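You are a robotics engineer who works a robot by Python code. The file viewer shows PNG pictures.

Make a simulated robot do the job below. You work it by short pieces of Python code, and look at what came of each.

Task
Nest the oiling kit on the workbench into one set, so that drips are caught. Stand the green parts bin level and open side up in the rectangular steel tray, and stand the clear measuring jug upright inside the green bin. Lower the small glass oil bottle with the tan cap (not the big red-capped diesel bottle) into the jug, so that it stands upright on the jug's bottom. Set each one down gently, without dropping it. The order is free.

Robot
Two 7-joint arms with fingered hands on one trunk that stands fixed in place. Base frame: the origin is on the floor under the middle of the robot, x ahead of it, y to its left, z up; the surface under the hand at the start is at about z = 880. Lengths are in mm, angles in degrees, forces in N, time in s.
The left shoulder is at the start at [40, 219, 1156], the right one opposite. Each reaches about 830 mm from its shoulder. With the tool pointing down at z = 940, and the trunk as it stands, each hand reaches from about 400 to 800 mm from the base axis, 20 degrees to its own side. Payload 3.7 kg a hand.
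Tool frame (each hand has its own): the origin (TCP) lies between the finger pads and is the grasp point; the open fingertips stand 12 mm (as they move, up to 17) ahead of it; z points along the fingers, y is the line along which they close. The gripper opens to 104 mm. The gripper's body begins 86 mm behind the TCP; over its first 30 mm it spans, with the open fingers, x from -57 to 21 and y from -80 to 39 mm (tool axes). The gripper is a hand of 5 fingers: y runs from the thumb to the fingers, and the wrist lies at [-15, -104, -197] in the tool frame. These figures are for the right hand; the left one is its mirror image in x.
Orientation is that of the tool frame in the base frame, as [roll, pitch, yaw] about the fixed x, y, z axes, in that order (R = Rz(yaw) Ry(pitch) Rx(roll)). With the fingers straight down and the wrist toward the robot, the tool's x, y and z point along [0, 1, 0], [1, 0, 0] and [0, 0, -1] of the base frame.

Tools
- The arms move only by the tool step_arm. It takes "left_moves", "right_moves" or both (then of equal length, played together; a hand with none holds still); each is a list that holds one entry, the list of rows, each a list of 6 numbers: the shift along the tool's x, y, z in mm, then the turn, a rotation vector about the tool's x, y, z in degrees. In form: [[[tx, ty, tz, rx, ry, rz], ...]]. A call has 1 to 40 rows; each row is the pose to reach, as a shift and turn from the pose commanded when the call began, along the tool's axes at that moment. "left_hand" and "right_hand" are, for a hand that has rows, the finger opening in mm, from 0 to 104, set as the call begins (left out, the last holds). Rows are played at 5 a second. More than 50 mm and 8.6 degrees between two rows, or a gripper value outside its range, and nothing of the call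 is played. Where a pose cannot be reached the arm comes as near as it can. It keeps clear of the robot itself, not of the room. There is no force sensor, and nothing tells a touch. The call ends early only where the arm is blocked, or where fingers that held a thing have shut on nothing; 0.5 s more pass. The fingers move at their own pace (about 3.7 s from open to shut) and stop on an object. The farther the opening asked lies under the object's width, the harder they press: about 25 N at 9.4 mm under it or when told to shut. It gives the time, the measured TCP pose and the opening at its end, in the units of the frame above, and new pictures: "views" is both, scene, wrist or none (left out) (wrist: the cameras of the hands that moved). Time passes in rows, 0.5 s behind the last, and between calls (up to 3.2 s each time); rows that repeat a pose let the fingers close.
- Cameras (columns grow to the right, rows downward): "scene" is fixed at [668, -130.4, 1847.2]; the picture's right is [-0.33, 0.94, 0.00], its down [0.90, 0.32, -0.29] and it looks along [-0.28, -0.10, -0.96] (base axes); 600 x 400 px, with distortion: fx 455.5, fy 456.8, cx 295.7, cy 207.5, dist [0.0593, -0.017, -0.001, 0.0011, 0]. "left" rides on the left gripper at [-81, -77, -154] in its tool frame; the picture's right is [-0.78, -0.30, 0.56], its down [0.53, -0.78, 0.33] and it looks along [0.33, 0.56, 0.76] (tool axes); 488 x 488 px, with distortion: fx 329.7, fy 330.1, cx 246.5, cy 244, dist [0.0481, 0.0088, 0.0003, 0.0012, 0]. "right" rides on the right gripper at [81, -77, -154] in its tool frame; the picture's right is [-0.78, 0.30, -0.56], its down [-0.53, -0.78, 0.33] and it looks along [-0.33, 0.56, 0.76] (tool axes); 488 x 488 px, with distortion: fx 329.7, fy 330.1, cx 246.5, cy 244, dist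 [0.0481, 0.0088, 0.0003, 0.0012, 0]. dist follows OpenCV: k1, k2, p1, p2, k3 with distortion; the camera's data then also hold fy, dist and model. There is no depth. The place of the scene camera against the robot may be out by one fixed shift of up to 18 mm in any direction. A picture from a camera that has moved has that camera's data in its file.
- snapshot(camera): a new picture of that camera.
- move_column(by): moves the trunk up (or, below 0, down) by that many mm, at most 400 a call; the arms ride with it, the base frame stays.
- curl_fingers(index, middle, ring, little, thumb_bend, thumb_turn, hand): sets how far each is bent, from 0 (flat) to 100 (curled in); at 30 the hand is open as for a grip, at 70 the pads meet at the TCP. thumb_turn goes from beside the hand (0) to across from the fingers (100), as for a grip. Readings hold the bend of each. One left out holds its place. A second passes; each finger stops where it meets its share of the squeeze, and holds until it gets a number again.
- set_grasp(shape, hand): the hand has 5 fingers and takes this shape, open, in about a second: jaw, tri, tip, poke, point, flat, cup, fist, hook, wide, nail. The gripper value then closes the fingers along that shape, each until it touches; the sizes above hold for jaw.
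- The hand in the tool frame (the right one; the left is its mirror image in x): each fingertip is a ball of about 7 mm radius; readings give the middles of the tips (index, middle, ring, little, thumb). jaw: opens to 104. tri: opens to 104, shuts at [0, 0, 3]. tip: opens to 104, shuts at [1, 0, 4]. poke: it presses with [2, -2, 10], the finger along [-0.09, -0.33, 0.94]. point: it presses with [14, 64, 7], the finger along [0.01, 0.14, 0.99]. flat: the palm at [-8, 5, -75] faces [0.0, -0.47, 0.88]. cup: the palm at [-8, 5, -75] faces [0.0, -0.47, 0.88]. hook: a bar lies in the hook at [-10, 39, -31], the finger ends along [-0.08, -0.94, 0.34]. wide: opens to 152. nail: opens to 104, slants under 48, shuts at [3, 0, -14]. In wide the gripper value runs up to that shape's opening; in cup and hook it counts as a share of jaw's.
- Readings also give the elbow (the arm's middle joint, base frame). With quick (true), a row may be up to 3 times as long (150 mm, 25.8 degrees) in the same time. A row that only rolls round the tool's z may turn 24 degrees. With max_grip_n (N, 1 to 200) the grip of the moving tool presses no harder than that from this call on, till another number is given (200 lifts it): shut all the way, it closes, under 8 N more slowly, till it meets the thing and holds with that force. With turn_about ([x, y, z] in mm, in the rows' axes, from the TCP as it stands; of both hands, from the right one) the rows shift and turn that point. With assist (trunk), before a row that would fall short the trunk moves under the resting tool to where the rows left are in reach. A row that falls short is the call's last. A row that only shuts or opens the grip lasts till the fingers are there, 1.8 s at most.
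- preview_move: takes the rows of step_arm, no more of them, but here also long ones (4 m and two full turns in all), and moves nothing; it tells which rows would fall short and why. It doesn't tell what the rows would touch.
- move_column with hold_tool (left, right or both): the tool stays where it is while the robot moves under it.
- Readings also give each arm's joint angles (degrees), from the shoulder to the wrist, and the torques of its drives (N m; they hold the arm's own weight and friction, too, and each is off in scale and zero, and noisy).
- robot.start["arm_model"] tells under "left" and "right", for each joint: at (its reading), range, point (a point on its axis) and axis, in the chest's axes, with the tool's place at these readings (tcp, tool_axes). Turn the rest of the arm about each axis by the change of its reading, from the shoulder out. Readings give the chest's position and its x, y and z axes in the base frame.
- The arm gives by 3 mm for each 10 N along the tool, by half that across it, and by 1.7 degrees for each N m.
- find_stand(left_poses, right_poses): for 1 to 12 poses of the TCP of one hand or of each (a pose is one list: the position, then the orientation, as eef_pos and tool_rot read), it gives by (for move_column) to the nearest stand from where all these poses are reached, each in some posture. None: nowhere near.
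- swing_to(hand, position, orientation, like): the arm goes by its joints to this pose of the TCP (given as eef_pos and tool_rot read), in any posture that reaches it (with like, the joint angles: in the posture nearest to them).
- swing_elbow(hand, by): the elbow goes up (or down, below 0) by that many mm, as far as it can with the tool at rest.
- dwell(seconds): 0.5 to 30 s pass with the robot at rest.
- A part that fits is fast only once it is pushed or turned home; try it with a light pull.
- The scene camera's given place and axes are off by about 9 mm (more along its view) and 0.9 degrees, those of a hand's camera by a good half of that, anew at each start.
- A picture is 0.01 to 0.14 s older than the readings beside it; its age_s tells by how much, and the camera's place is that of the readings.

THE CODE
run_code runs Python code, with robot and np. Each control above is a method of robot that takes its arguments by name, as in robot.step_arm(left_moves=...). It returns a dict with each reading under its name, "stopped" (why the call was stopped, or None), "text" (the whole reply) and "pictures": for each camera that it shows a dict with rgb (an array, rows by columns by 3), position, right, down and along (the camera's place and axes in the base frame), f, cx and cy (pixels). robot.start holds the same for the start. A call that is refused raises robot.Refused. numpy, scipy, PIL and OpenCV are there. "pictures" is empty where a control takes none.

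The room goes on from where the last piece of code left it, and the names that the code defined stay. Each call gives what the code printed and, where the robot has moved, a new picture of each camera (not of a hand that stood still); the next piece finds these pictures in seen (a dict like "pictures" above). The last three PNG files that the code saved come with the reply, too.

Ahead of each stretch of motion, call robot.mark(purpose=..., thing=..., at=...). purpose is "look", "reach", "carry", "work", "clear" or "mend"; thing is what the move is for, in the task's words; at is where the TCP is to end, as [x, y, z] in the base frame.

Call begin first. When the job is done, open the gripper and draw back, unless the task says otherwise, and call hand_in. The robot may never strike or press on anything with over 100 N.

Request:
begin()

```text
The code runs in /workdir/runs/start0.
t: 0.0
left_eef_pos: [355.4, -58.1, 1182.4]
left_tool_rot: [-179.9, 0.0, 90.0]
left_grip_width: 103.3
left_shape: jaw
left_bend: [30.0, 30.0, 30.0, 30.0, 30.0, 97.0]
left_fingertips: [[-5.6, 57.7, 3.7], [11.0, 59.5, 4.0], [27.8, 60.2, 0.0], [43.4, 56.7, -19.6], [0.0, -59.0, 2.4]]
left_joint angles: [125.2, 8.3, -78.3, 105.0, 91.2, -101.4, 96.7]
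left_joint torques: [12.09, 2.45, 4.98, -2.84, -0.79, -0.09, 0.07]
left_elbow: [294.9, 247.9, 1342.2]
right_eef_pos: [347.0, -416.0, 1117.6]
right_tool_rot: [-180.0, -0.1, 90.1]
right_grip_width: 103.6
right_shape: jaw
right_bend: [30.0, 30.0, 30.0, 30.0, 30.0, 97.0]
right_fingertips: [[6.1, 57.6, 3.4], [-11.6, 58.6, 4.3], [-27.9, 58.8, -0.2], [-42.7, 57.5, -19.2], [-0.4, -59.1, 2.5]]
right_joint angles: [51.3, 109.0, -25.9, 121.9, 100.5, -71.5, 23.5]
right_joint torques: [3.38, 7.72, 5.42, -2.13, -0.34, 0.78, 0.01]
right_elbow: [-23.5, -520.6, 1230.2]
trunk travel left (down, up): [-393.0, 79.0]
chest position: [0.8, -3.7, 1155.4]
chest axes: [[1.0, 0.0004, -0.0007], [-0.0004, 1.0, 0.0022], [0.0007, -0.0022, 1.0]]
at 0 s; pictures: scene, right, left
```

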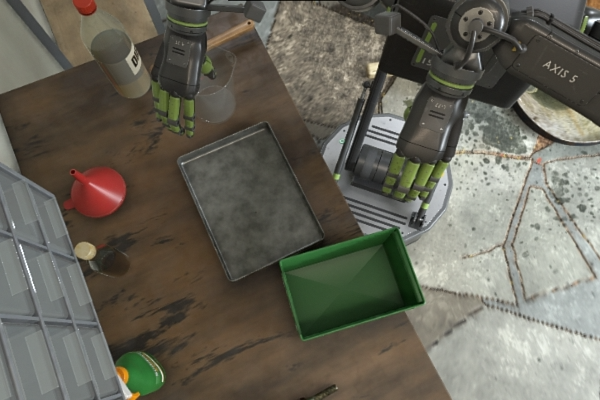

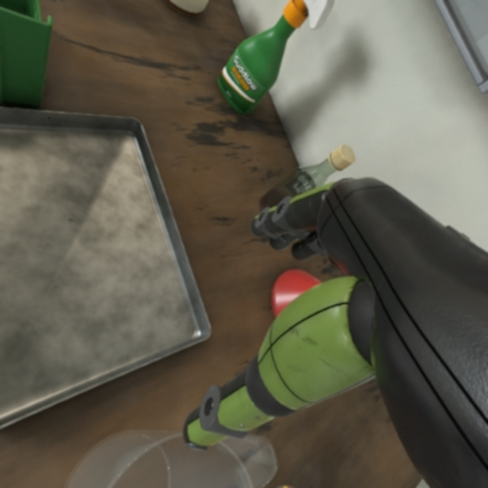

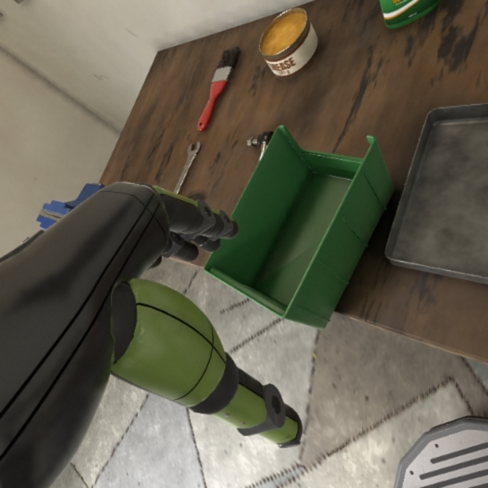

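```python
import numpy as np, cv2, json
from PIL import Image
st=robot.start
print(st.keys())
for k,v in st['pictures'].items():
    print(k,{a:(b if a!='rgb' else b.shape) for a,b in v.items()})
print(st['arm_model'])
for k,v in st['pictures'].items():
    im=Image.fromarray(v['rgb']); s=3 if k=='scene' else 2
    im.resize((im.width*s,im.height*s),Image.LANCZOS).save(f'start_{k}.png')
```

```text
dict_keys(['stopped', 'text', 't', 'left_eef_pos', 'left_tool_rot', 'left_grip_width', 'left_shape', 'left_bend', 'left_fingertips', 'left_joint angles', 'left_joint torques', 'left_elbow', 'right_eef_pos', 'right_tool_rot', 'right_grip_width', 'right_shape', 'right_bend', 'right_fingertips', 'right_joint angles', 'right_joint torques', 'right_elbow', 'trunk travel left (down, up)', 'chest position', 'chest axes', 'pictures', 'arm_model'])
scene {'position': array([ 668. , -130.4, 1847.2]), 'right': array([-0.3348,  0.9423,  0.    ]), 'down': array([ 0.9011,  0.3202, -0.2924]), 'along': array([-0.2756, -0.0979, -0.9563]), 'f': 455.5, 'cx': 295.7, 'cy': 207.5, 'fy': 456.8, 'dist': array([ 0.0593, -0.017 , -0.001 ,  0.0011,  0.    ]), 'model': 'radial', 'age_s': 0.064, 'rgb': (400, 600, 3)}
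right {'position': array([ 268.3, -335.3, 1272. ]), 'right': array([ 0.2967, -0.777 ,  0.5552]), 'down': array([-0.7766, -0.5346, -0.3331]), 'along': array([ 0.5557, -0.3323, -0.7621]), 'f': 329.7, 'cx': 246.5, 'cy': 244.0, 'fy': 330.1, 'dist': array([0.0481, 0.0088, 0.0003, 0.0012, 0.    ]), 'model': 'radial', 'age_s': 0.016, 'rgb': (488, 488, 3)}
left {'position': array([ 280.3, -140.6, 1336.7]), 'right': array([-0.2952, -0.7768, -0.5563]), 'down': array([-0.778 ,  0.5334, -0.332 ]), 'along': array([ 0.5546,  0.3348, -0.7618]), 'f': 329.7, 'cx': 246.5, 'cy': 244.0, 'fy': 330.1, 'dist': array([0.0481, 0.0088, 0.0003, 0.0012, 0.    ]), 'model': 'radial', 'age_s': 0.022, 'rgb': (488, 488, 3)}
{'left': {'at': [125.17, 8.32, -78.35, 104.95, 91.2, -101.42, 96.74], 'range': [[-66.0, 170.0], [-23.0, 147.0], [-147.0, 147.0], [2.0, 144.0], [-164.0, 164.0], [-115.0, 115.0], [-172.0, 172.0]], 'point': [[39.2, 153.1, 0.3], [39.2, 221.6, 0.1], [116.2, 235.5, 54.4], [295.7, 248.6, 186.0], [291.7, 155.2, 207.0], [250.0, -38.6, 225.6], [283.1, -38.8, 181.7]], 'axis': [[0.0, -1.0, 0.0022], [-0.5766, 0.0018, 0.8171], [-0.8085, -0.1459, -0.5702], [0.5886, -0.2016, -0.7829], [0.2092, 0.9734, -0.0933], [-0.7931, 0.1131, -0.5985], [-0.6022, 0.0026, 0.7984]], 'slides': [False, False, False, False, False, False, False], 'tcp': [354.6, -54.4, 28.5], 'tool_axes': [[-0.0019, 1.0, -0.0047], [1.0, 0.0019, 0.0004], [0.0004, -0.0047, -1.0]]}, 'right': {'at': [51.35, 108.97, -25.9, 121.87, 100.55, -71.51, 23.49], 'range': [[-66.0, 170.0], [-23.0, 147.0], [-147.0, 147.0], [2.0, 144.0], [-164.0, 164.0], [-115.0, 115.0], [-172.0, 172.0]], 'point': [[39.2, -148.1, 0.9], [39.2, -216.6, 1.1], [15.1, -306.6, 20.6], [-23.7, -519.3, 75.0], [64.3, -501.3, 108.5], [240.5, -425.8, 162.2], [273.6, -425.9, 118.3]],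 'axis': [[0.0, -1.0, 0.0022], [-0.6241, -0.0017, -0.7813], [-0.254, -0.9452, 0.2049], [-0.392, 0.2943, 0.8716], [0.885, 0.3793, 0.27], [0.3187, -0.9163, 0.2428], [0.6026, -0.0019, -0.7981]], 'slides': [False, False, False, False, False, False, False], 'tcp': [345.1, -411.3, -35.0], 'tool_axes': [[-0.0006, 1.0, -0.0028], [1.0, 0.0006, 0.0009], [0.0009, -0.0028, -1.0]]}}
at 0 s; pictures: start_scene.png, start_right.png, start_left.png
```

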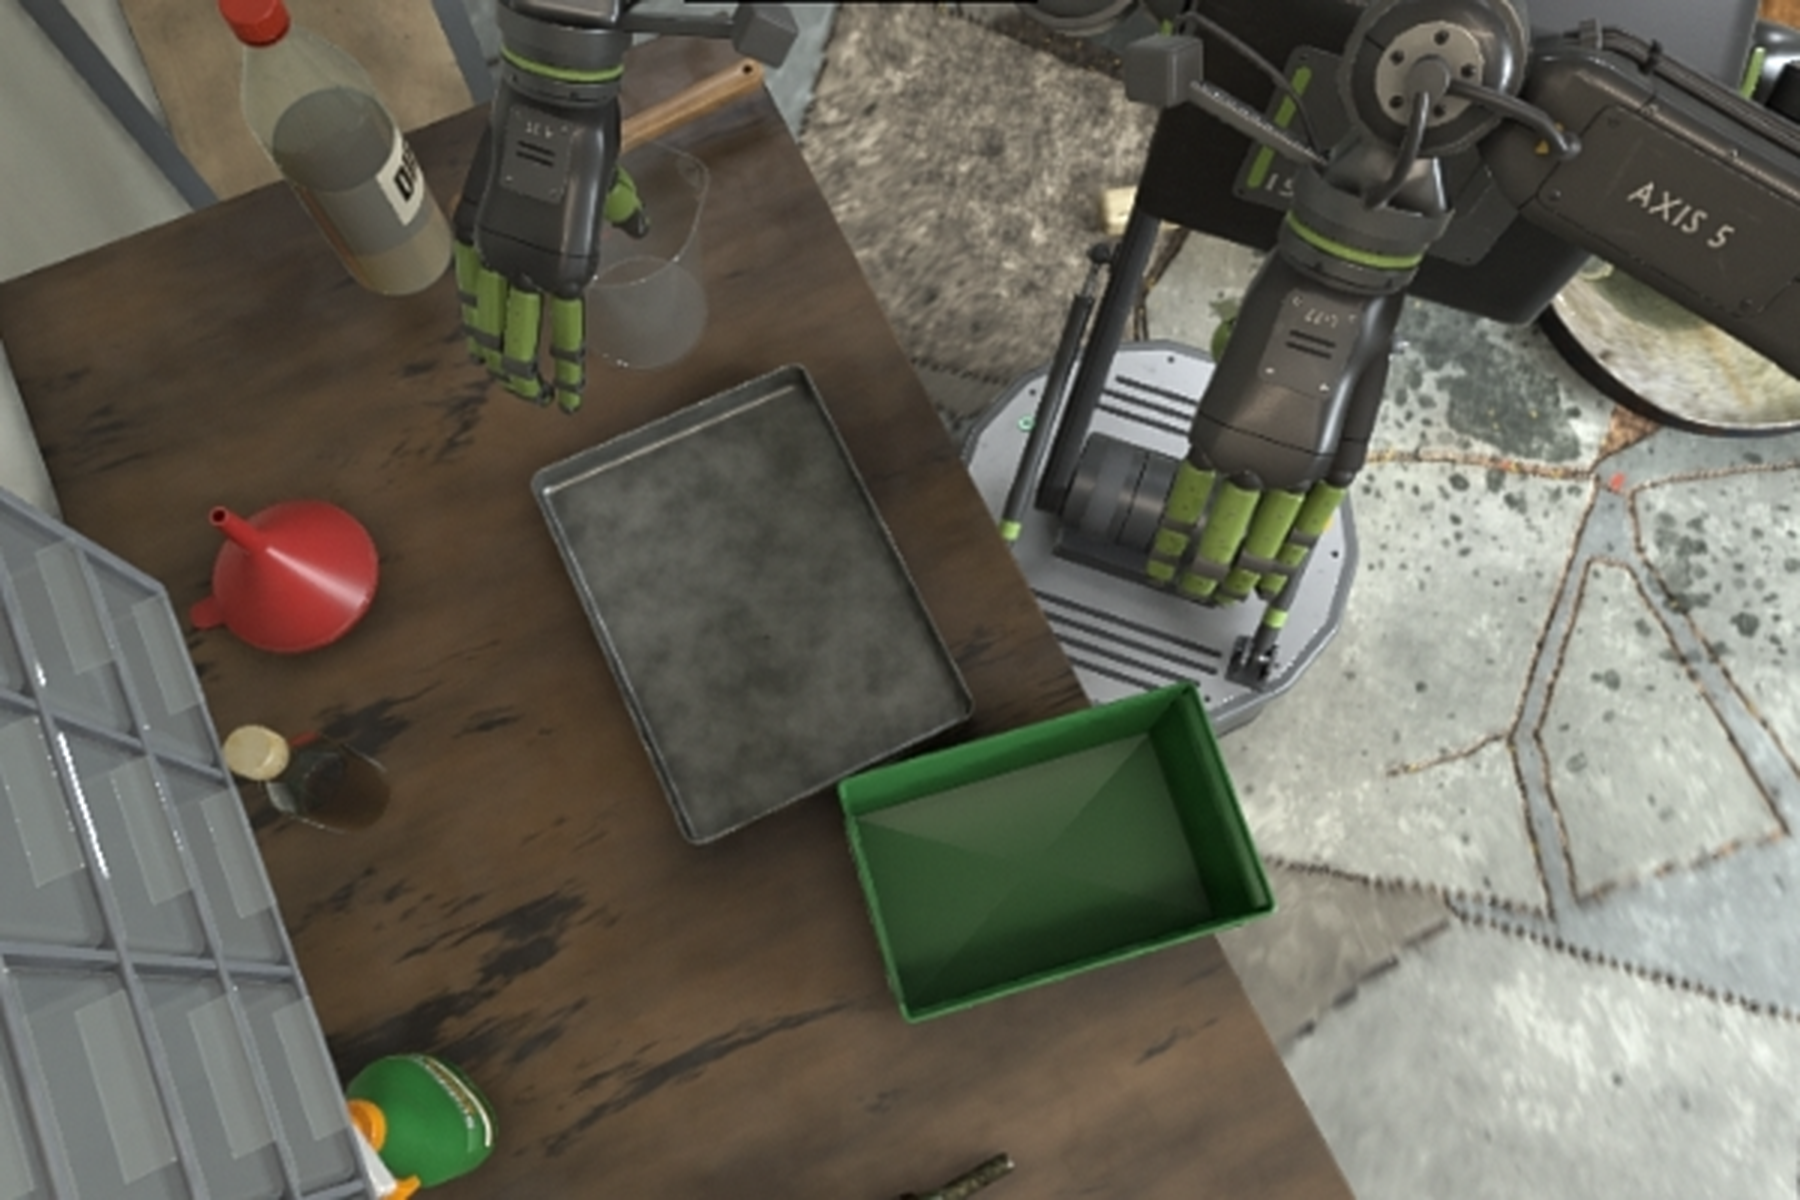

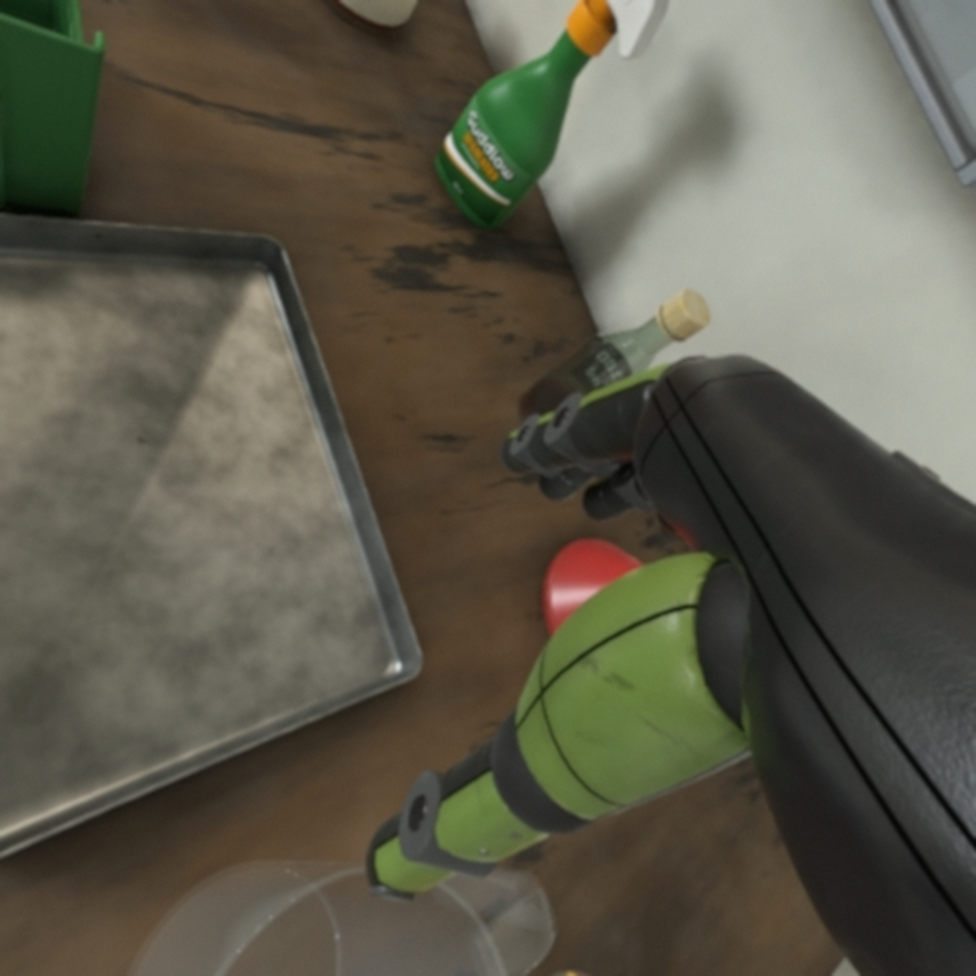

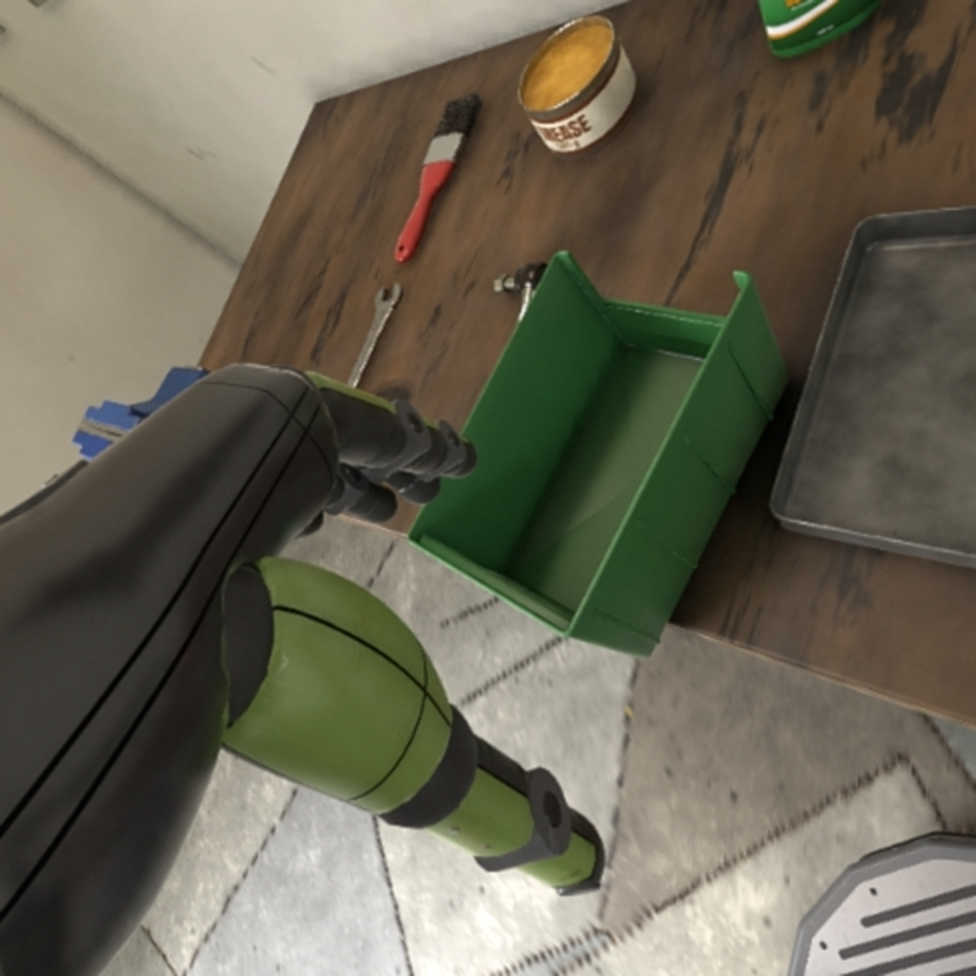

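```python
from scipy.spatial.transform import Rotation as Rot
from PIL import ImageDraw
def K(c): return np.array([[c['f'],0,c['cx']],[0,c.get('fy',c['f']),c['cy']],[0,0,1.]])
def RC(c): return np.stack([c['right'],c['down'],c['along']],1)
def ray(c,uv):
    p=cv2.undistortPoints(np.array(uv,float).reshape(1,1,2),K(c),np.array(c['dist'],float)).ravel()
    d=RC(c)@np.array([p[0],p[1],1]); return d/np.linalg.norm(d)
def atz(c,uv,z):
    d=ray(c,uv); o=np.array(c['position']); return o+d*(z-o[2])/d[2]
def proj(c,P):
    P=np.atleast_2d(np.array(P,float)); q=(P-np.array(c['position']))@RC(c)
    uv,_=cv2.projectPoints(q.reshape(-1,1,3),np.zeros(3),np.zeros(3),K(c),np.array(c['dist'],float))
    return uv.reshape(-1,2)
def tri(*obs):
    A=np.zeros((3,3));b=np.zeros(3)
    for c,uv in obs:
        d=ray(c,uv);M=np.eye(3)-np.outer(d,d);A+=M;b+=M@np.array(c['position'])
    P=np.linalg.solve(A,b)
    return P.round(1),[np.round(np.linalg.norm(np.cross(P-np.array(c['position']),ray(c,uv))),1) for c,uv in obs]
def crop(c,box,s,name,grid=10,gain=1.0,pts=None,lines=None):
    x0,y0,x1,y1=box
    a=np.clip(255*(c['rgb']/255.)**(1/gain),0,255).astype(np.uint8)
    im=Image.fromarray(a).crop(box).resize(((x1-x0)*s,(y1-y0)*s),Image.BICUBIC)
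    d=ImageDraw.Draw(im)
    f=lambda u,v:((u-x0+.5)*s,(v-y0+.5)*s)
    if grid:
        for x in range((x0//grid+1)*grid,x1,grid):
            X=f(x,0)[0]; d.line([(X,0),(X,8)],fill='yellow'); d.text((X+2,8),str(x),fill='yellow')
            for y in range((y0//grid+1)*grid,y1,grid):
                X,Y=f(x,y); d.point([(X,Y),(X+1,Y),(X,Y+1),(X+1,Y+1)],fill='yellow')
        for y in range((y0//grid+1)*grid,y1,grid):
            Y=f(0,y)[1]; d.line([(0,Y),(8,Y)],fill='yellow'); d.text((10,Y-5),str(y),fill='yellow')
    if pts is not None:
        for u,v in proj(c,pts):
            X,Y=f(u,v); d.ellipse([X-2,Y-2,X+2,Y+2],outline='cyan')
    if lines is not None:
        for L in lines:
            d.line([f(u,v) for u,v in proj(c,L)],fill='magenta')
    im.save(name)
S0,R0,L0=[st['pictures'][k] for k in('scene','right','left')]
crop(S0,(265,210,445,350),7,'a.png',gain=1.4)
crop(L0,(190,105,420,345),5,'b.png',gain=1.4)
crop(S0,(165,30,345,180),7,'c.png',gain=1.4)
```

```text
at 0 s; pictures: a.png, b.png, c.png
```

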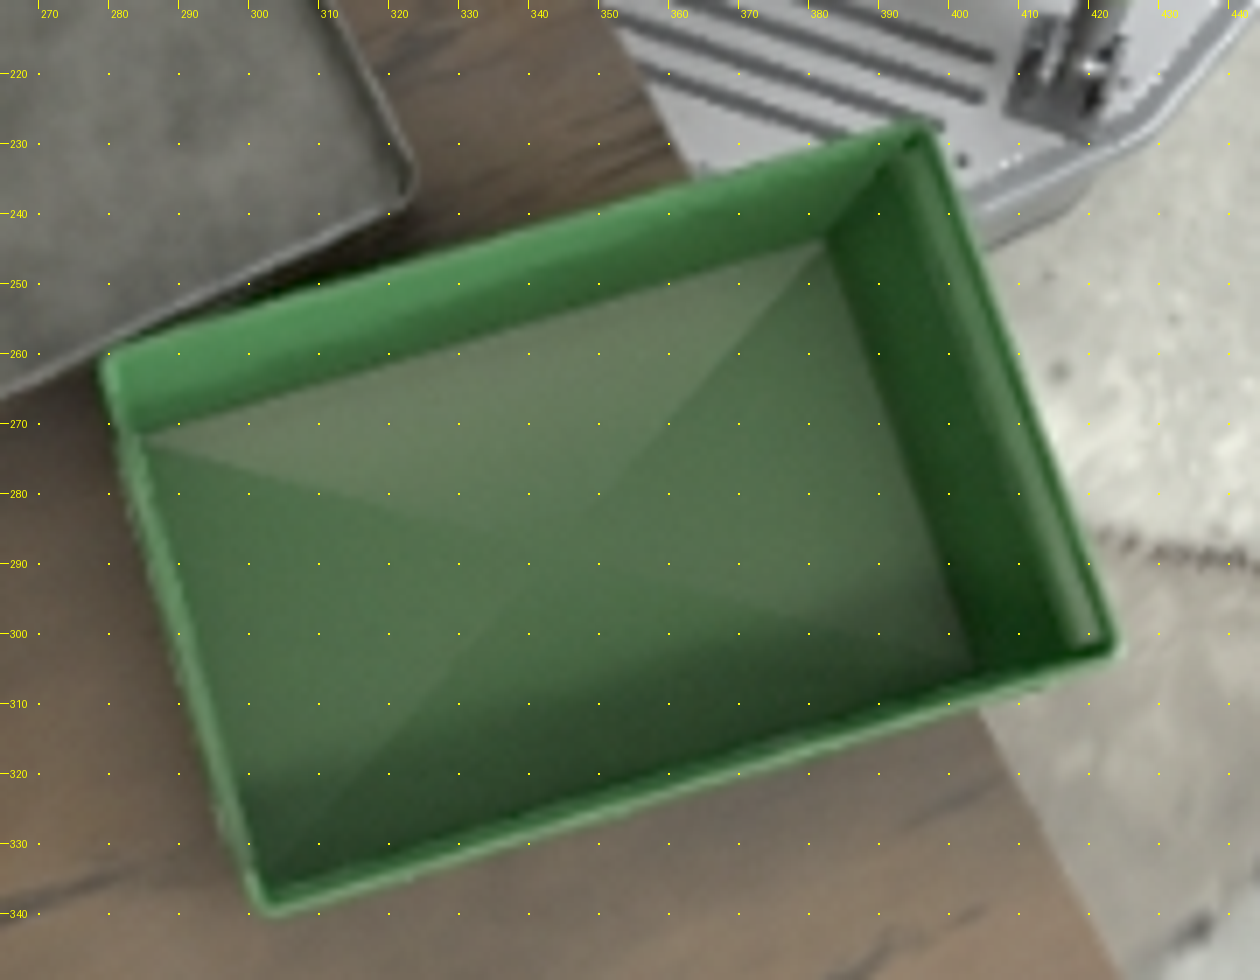

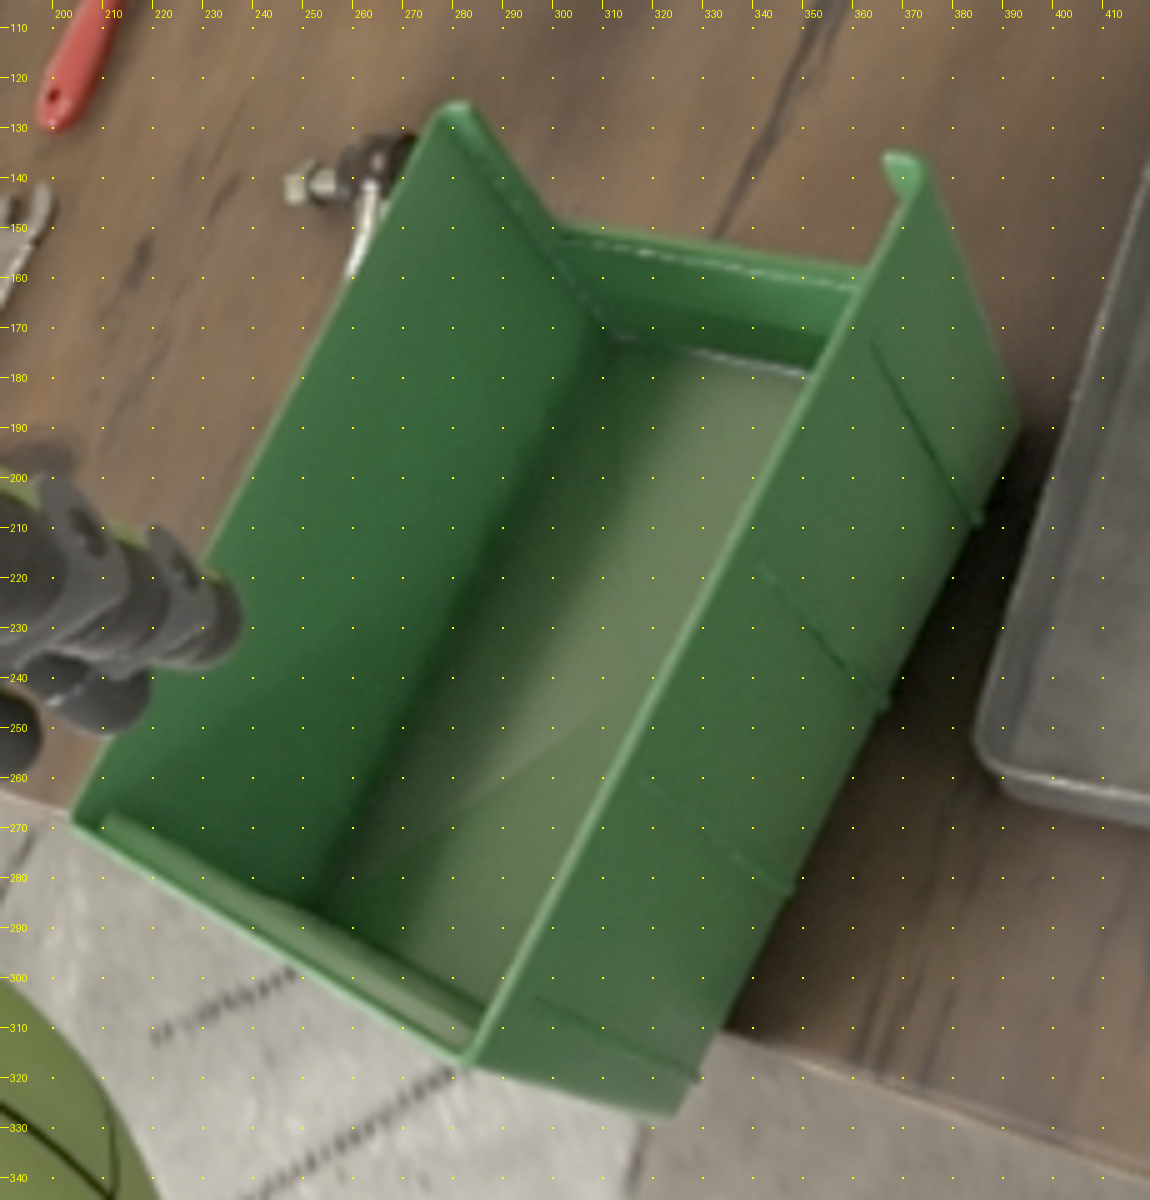

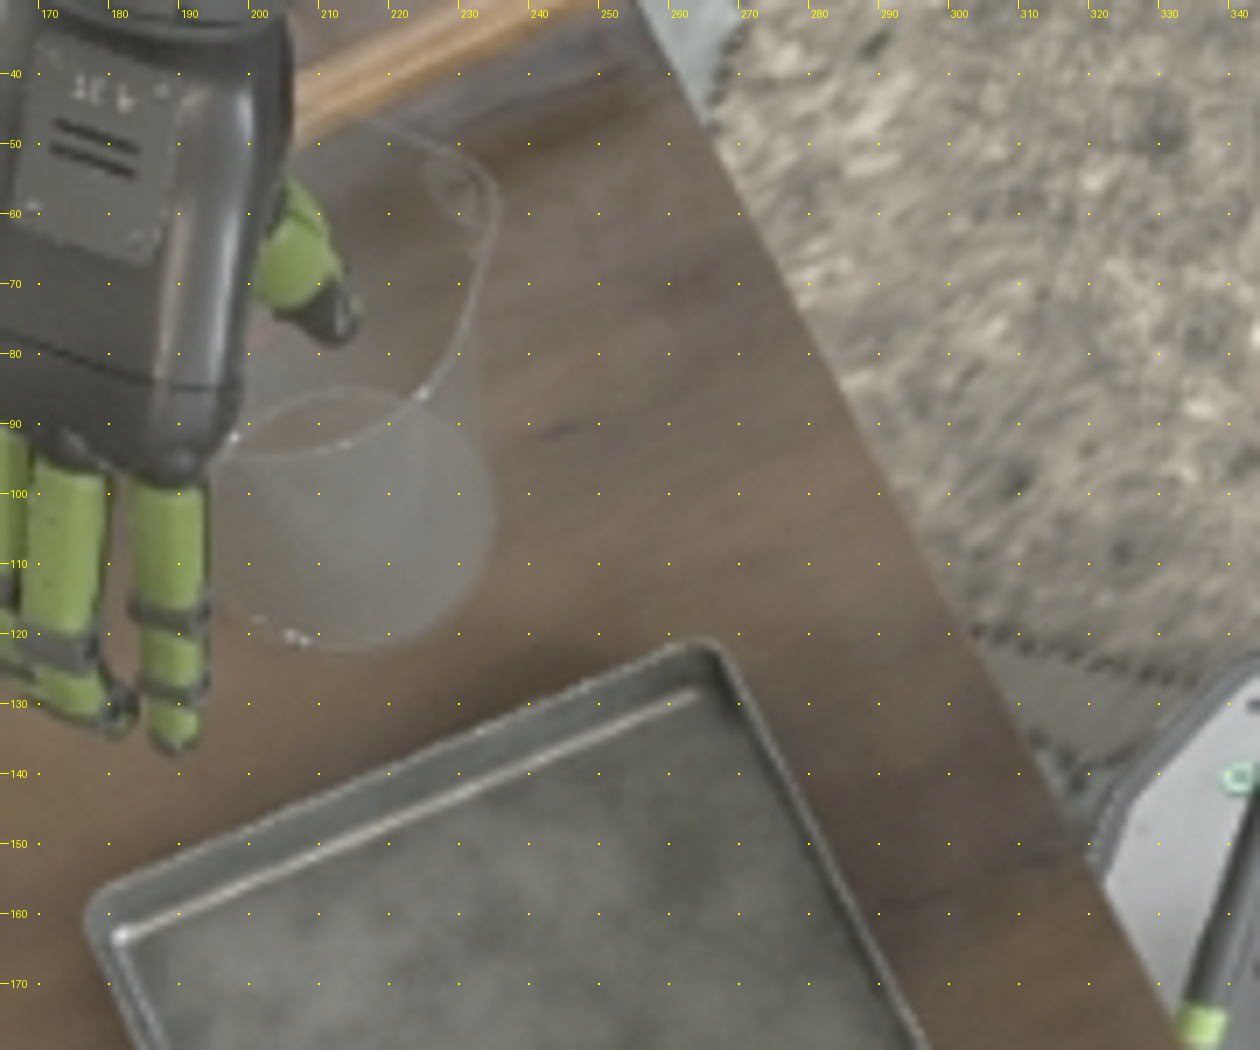

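```python
crop(R0,(0,0,260,240),5,'a.png',gain=1.4)
crop(R0,(180,120,400,360),5,'b.png',gain=1.4)
crop(S0,(50,150,260,300),6,'c.png',gain=1.4)
for n,a,b in [('B1',(397,227.5),(283,317.5)),('B2',(423.5,302.5),(203.5,269)),('B3',(279,260),(374,136)),('B4',(302,340),(279,124.5)),('T',(323.5,238),(386,257))]:
    print(n,tri((S0,a),(L0,b)))
```

```text
B1 (array([ 402.7,  -19.3, 1026.6]), [np.float64(5.7), np.float64(5.7)])
B2 (array([ 516.9,   62.6, 1022.1]), [np.float64(6.3), np.float64(6.3)])
B3 (array([ 535. , -200.1, 1018.6]), [np.float64(10.3), np.float64(10.3)])
B4 (array([ 651.6, -117.1, 1015.9]), [np.float64(7.4), np.float64(7.4)])
T (array([ 444.5, -138.3,  925.7]), [np.float64(10.1), np.float64(10.1)])
at 0 s; pictures: a.png, b.png, c.png
```

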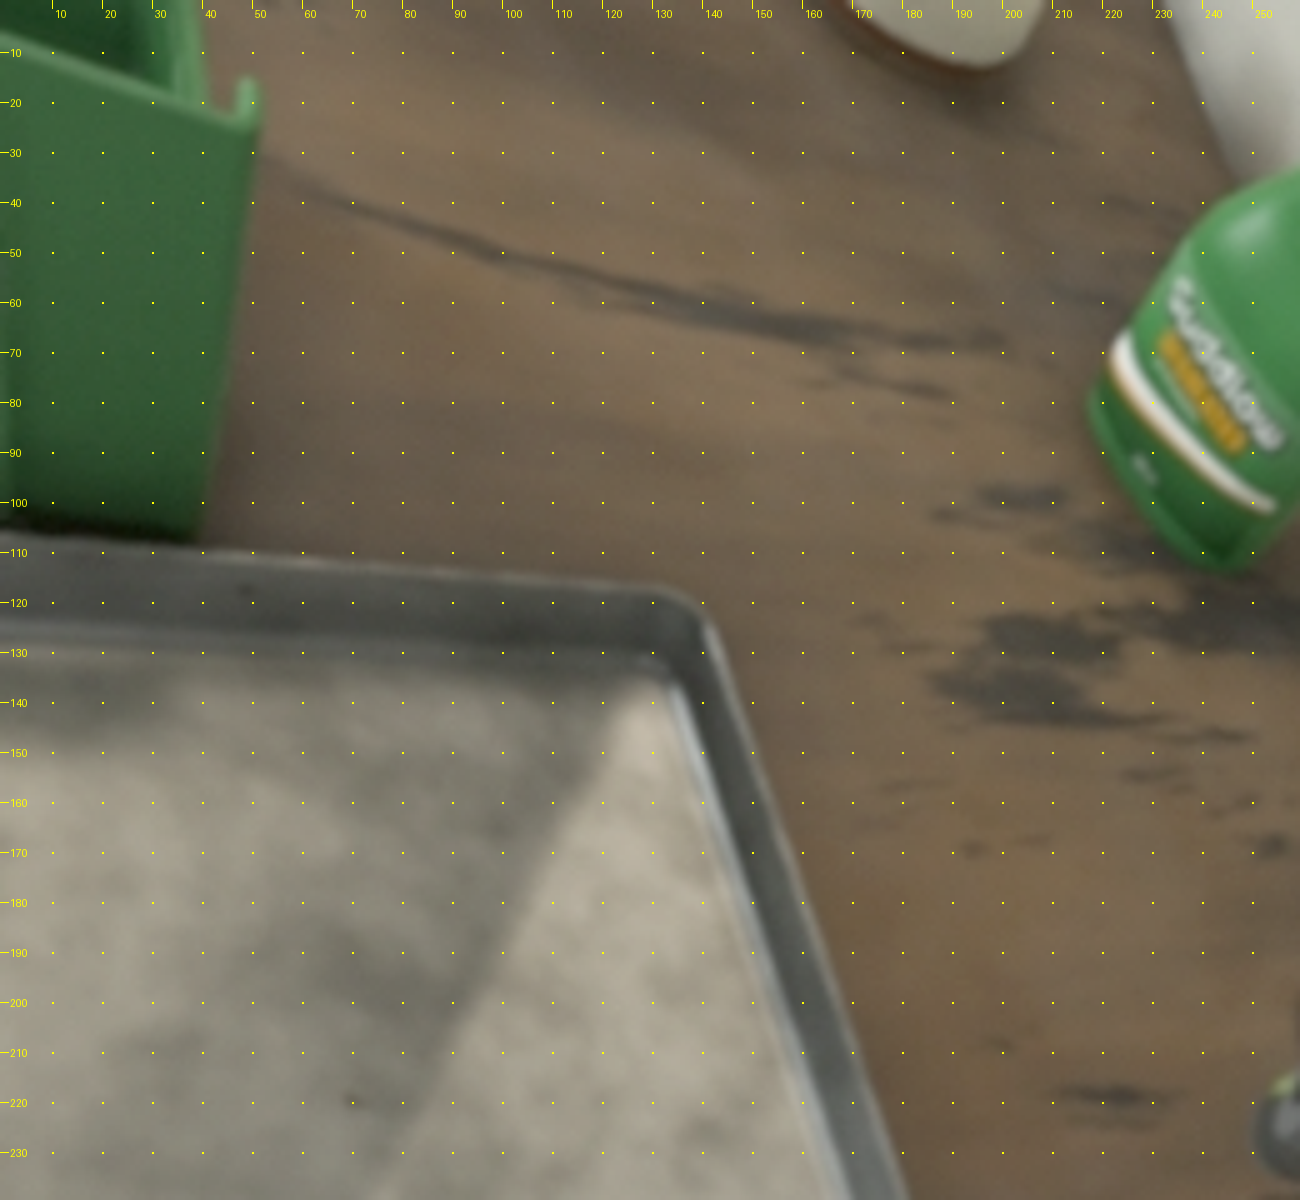

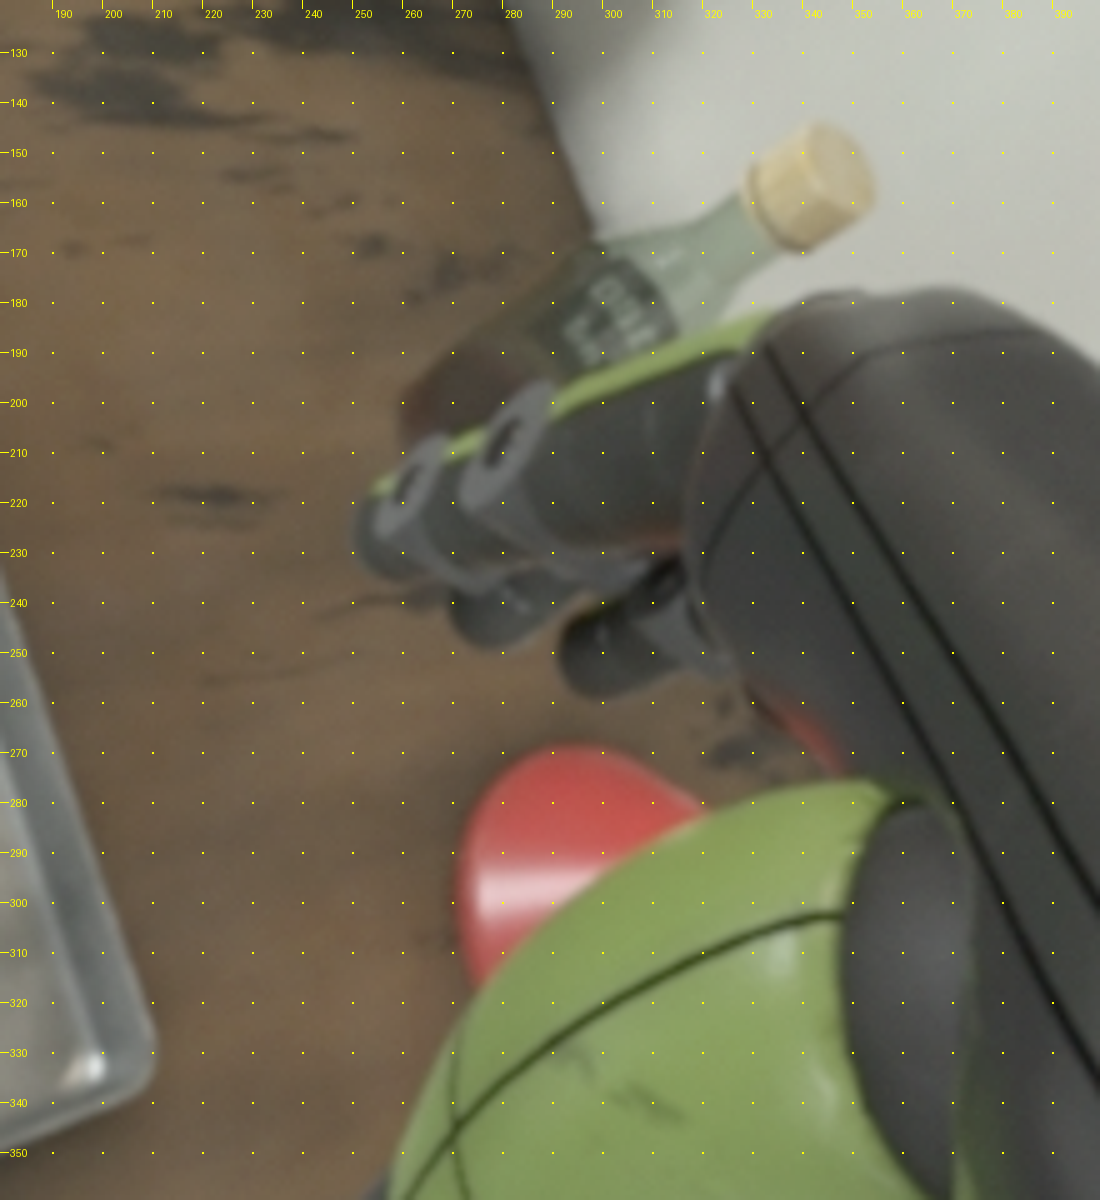

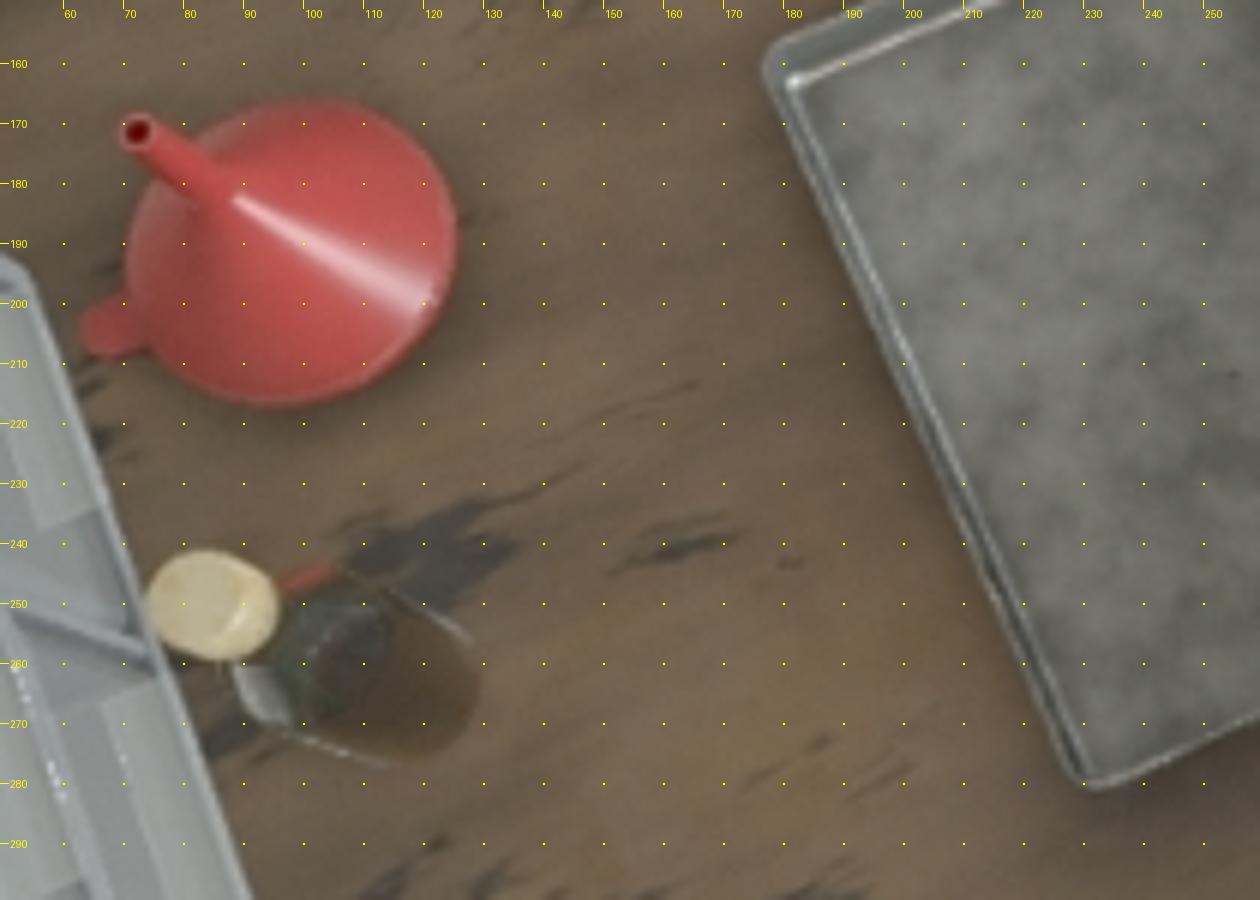

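```python
def Rrpy(r): return Rot.from_euler('xyz',r,degrees=True).as_matrix()
def tips(s,h): return np.array(s[h+'_eef_pos'])+np.array(s[h+'_fingertips'])@Rrpy(s[h+'_tool_rot']).T
crop(S0,(140,40,460,240),5,'a.png',gain=1.4,pts=np.vstack([tips(st,'left'),tips(st,'right')]))
crop(R0,(40,340,320,488),5,'b.png',gain=1.4,pts=tips(st,'right'))
crop(L0,(300,0,488,300),4,'c.png',gain=1.4,pts=tips(st,'left'))
```

```text
at 0 s; pictures: a.png, b.png, c.png
```

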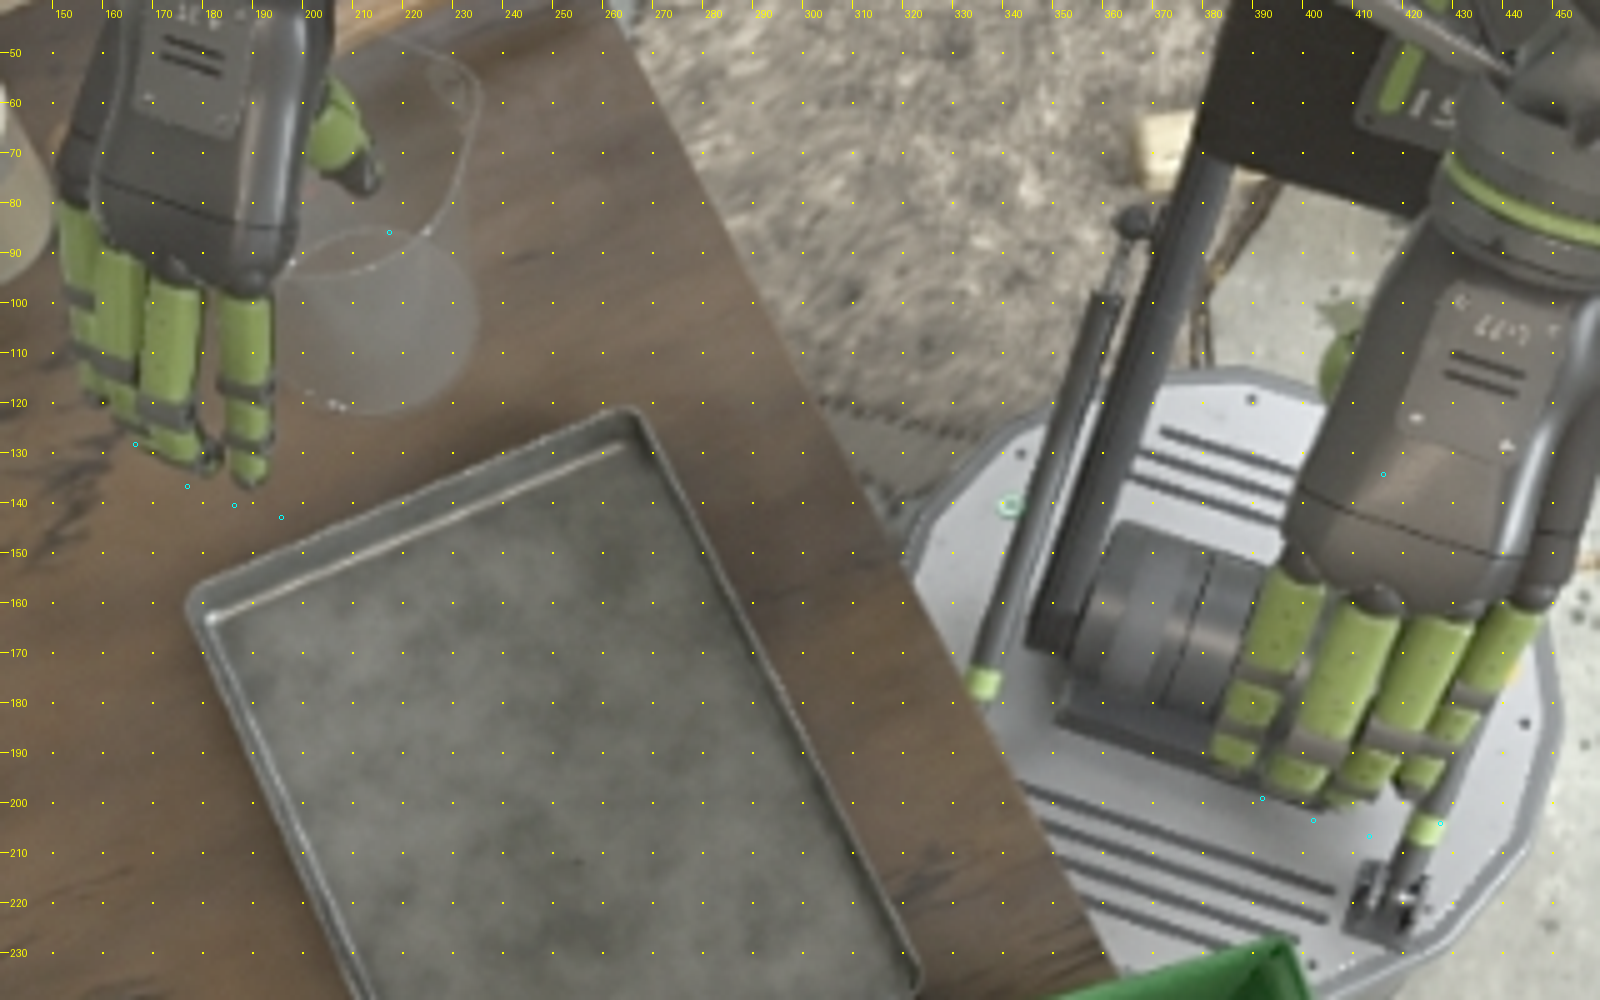

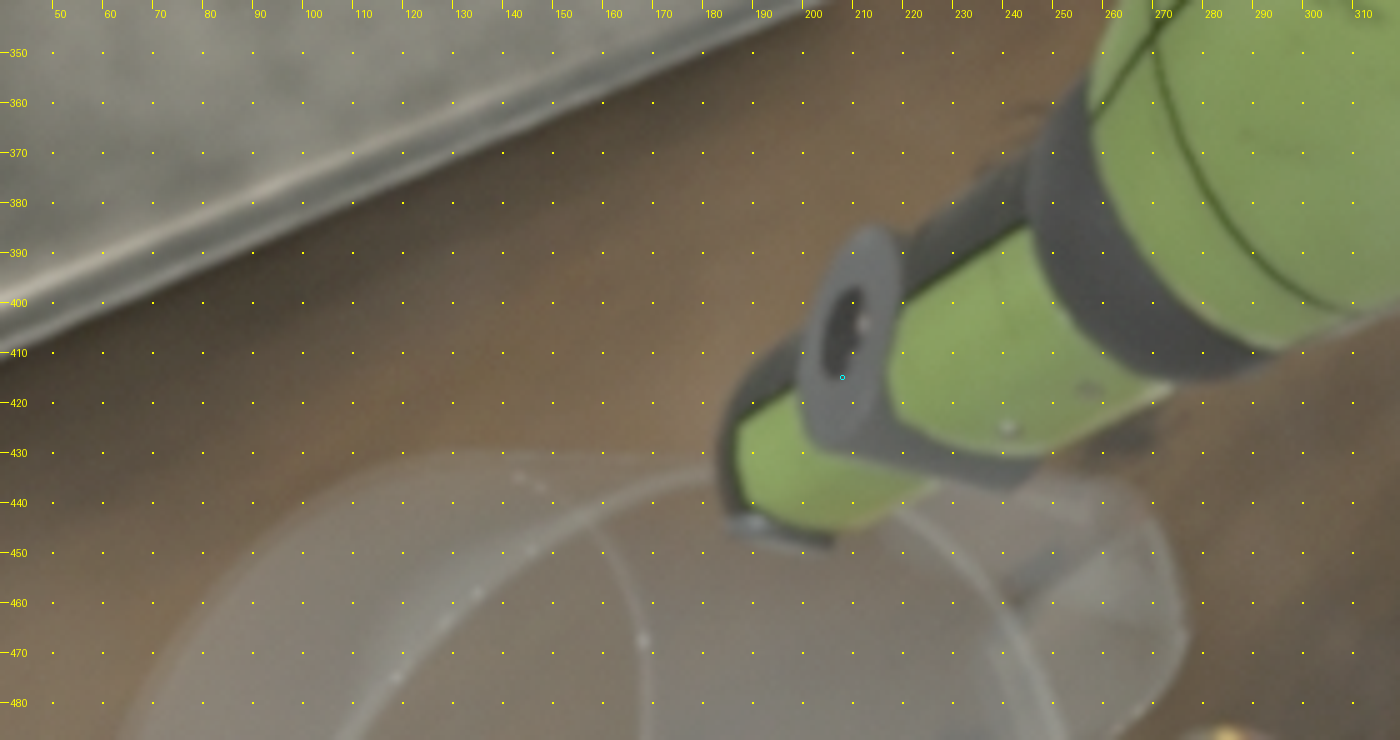

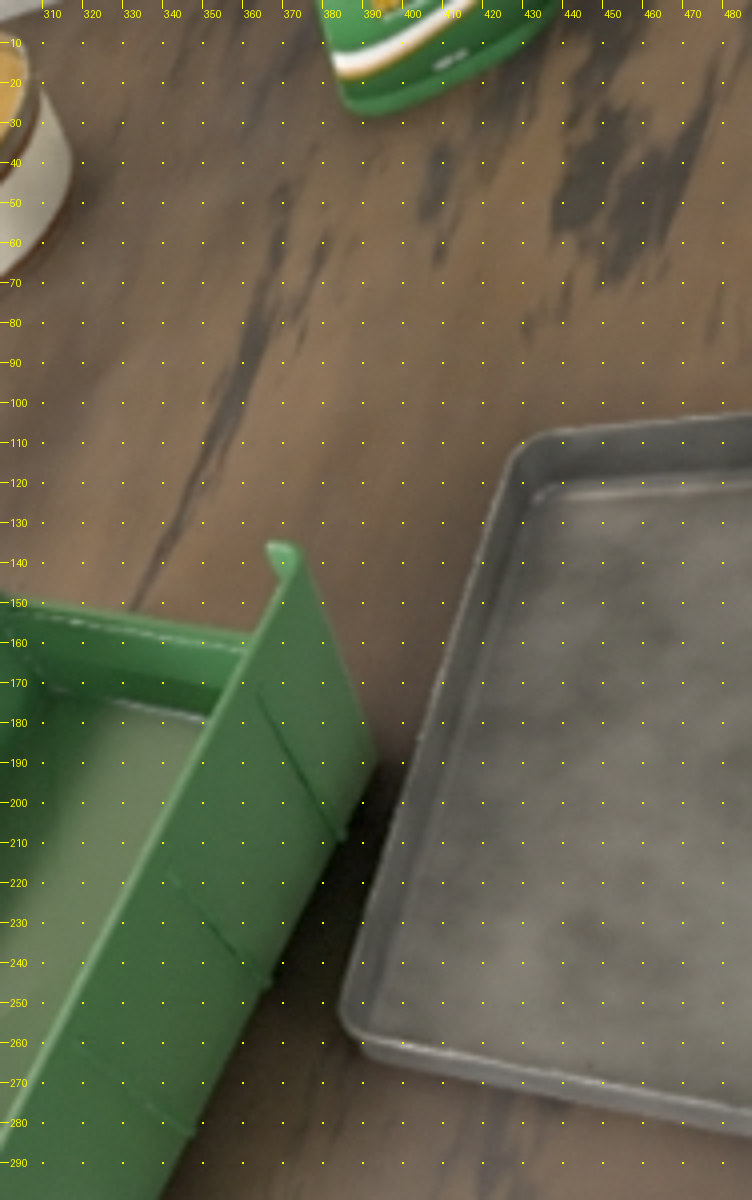

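```python
def ortho(c,z,x0=150,x1=950,y0=-750,y1=250,res=1.0):
    xs=np.arange(x1,x0,-res); ys=np.arange(y1,y0,-res)
    X,Y=np.meshgrid(xs,ys,indexing='ij')
    P=np.stack([X,Y,np.full_like(X,z)],-1).reshape(-1,3)
    q=(P-np.array(c['position']))@RC(c)
    x=q[:,0]/q[:,2];y=q[:,1]/q[:,2];r2=x*x+y*y;k1,k2,p1,p2,k3=c['dist']
    f=1+k1*r2+k2*r2*r2
    u=(x*f+2*p1*x*y+p2*(r2+2*x*x))*c['f']+c['cx']; v=(y*f+p1*(r2+2*y*y)+2*p2*x*y)*c['fy']+c['cy']
    bad=(q[:,2]<=0)|(r2>2); u[bad]=-9;v[bad]=-9
    return cv2.remap(c['rgb'],u.reshape(X.shape).astype(np.float32),v.reshape(X.shape).astype(np.float32),cv2.INTER_CUBIC)
g=lambda a:np.clip(255*(a/255.)**(1/1.4),0,255).astype(np.uint8)
Image.fromarray(g(np.vstack([np.hstack([ortho(S0,880),ortho(R0,880)]),np.hstack([ortho(L0,880),ortho(L0,880)//2+ortho(R0,880)//2])]))).save('a.png')
crop(R0,(170,190,340,460),5,'b.png',gain=1.6,pts=tips(st,'right'))
crop(L0,(150,190,320,460),5,'c.png',gain=1.6,pts=tips(st,'left'))
print(proj(R0,tips(st,'right')),proj(L0,tips(st,'left')),proj(S0,tips(st,'right')),proj(S0,tips(st,'left')))
```

```text
[[262.51062332 223.86729009]
 [281.61909538 237.49507259]
 [303.19161704 247.68726675]
 [338.67760797 251.79627756]
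 [207.95894034 415.03972232]] [[230.02552554 229.275767  ]
 [211.22486469 240.72232319]
 [189.40344384 250.95941854]
 [152.84449102 258.20327585]
 [285.89961223 423.64254621]] [[195.7879265  143.06803199]
 [186.33284969 140.6628885 ]
 [177.05876639 136.75658195]
 [166.55471534 128.49553683]
 [217.4510315   86.0585107 ]] [[392.02814824 199.11144502]
 [402.14463992 203.67364707]
 [413.35003253 206.83168405]
 [427.58388725 204.18315604]
 [416.10775668 134.33363594]]
at 0 s; pictures: a.png, b.png, c.png
```

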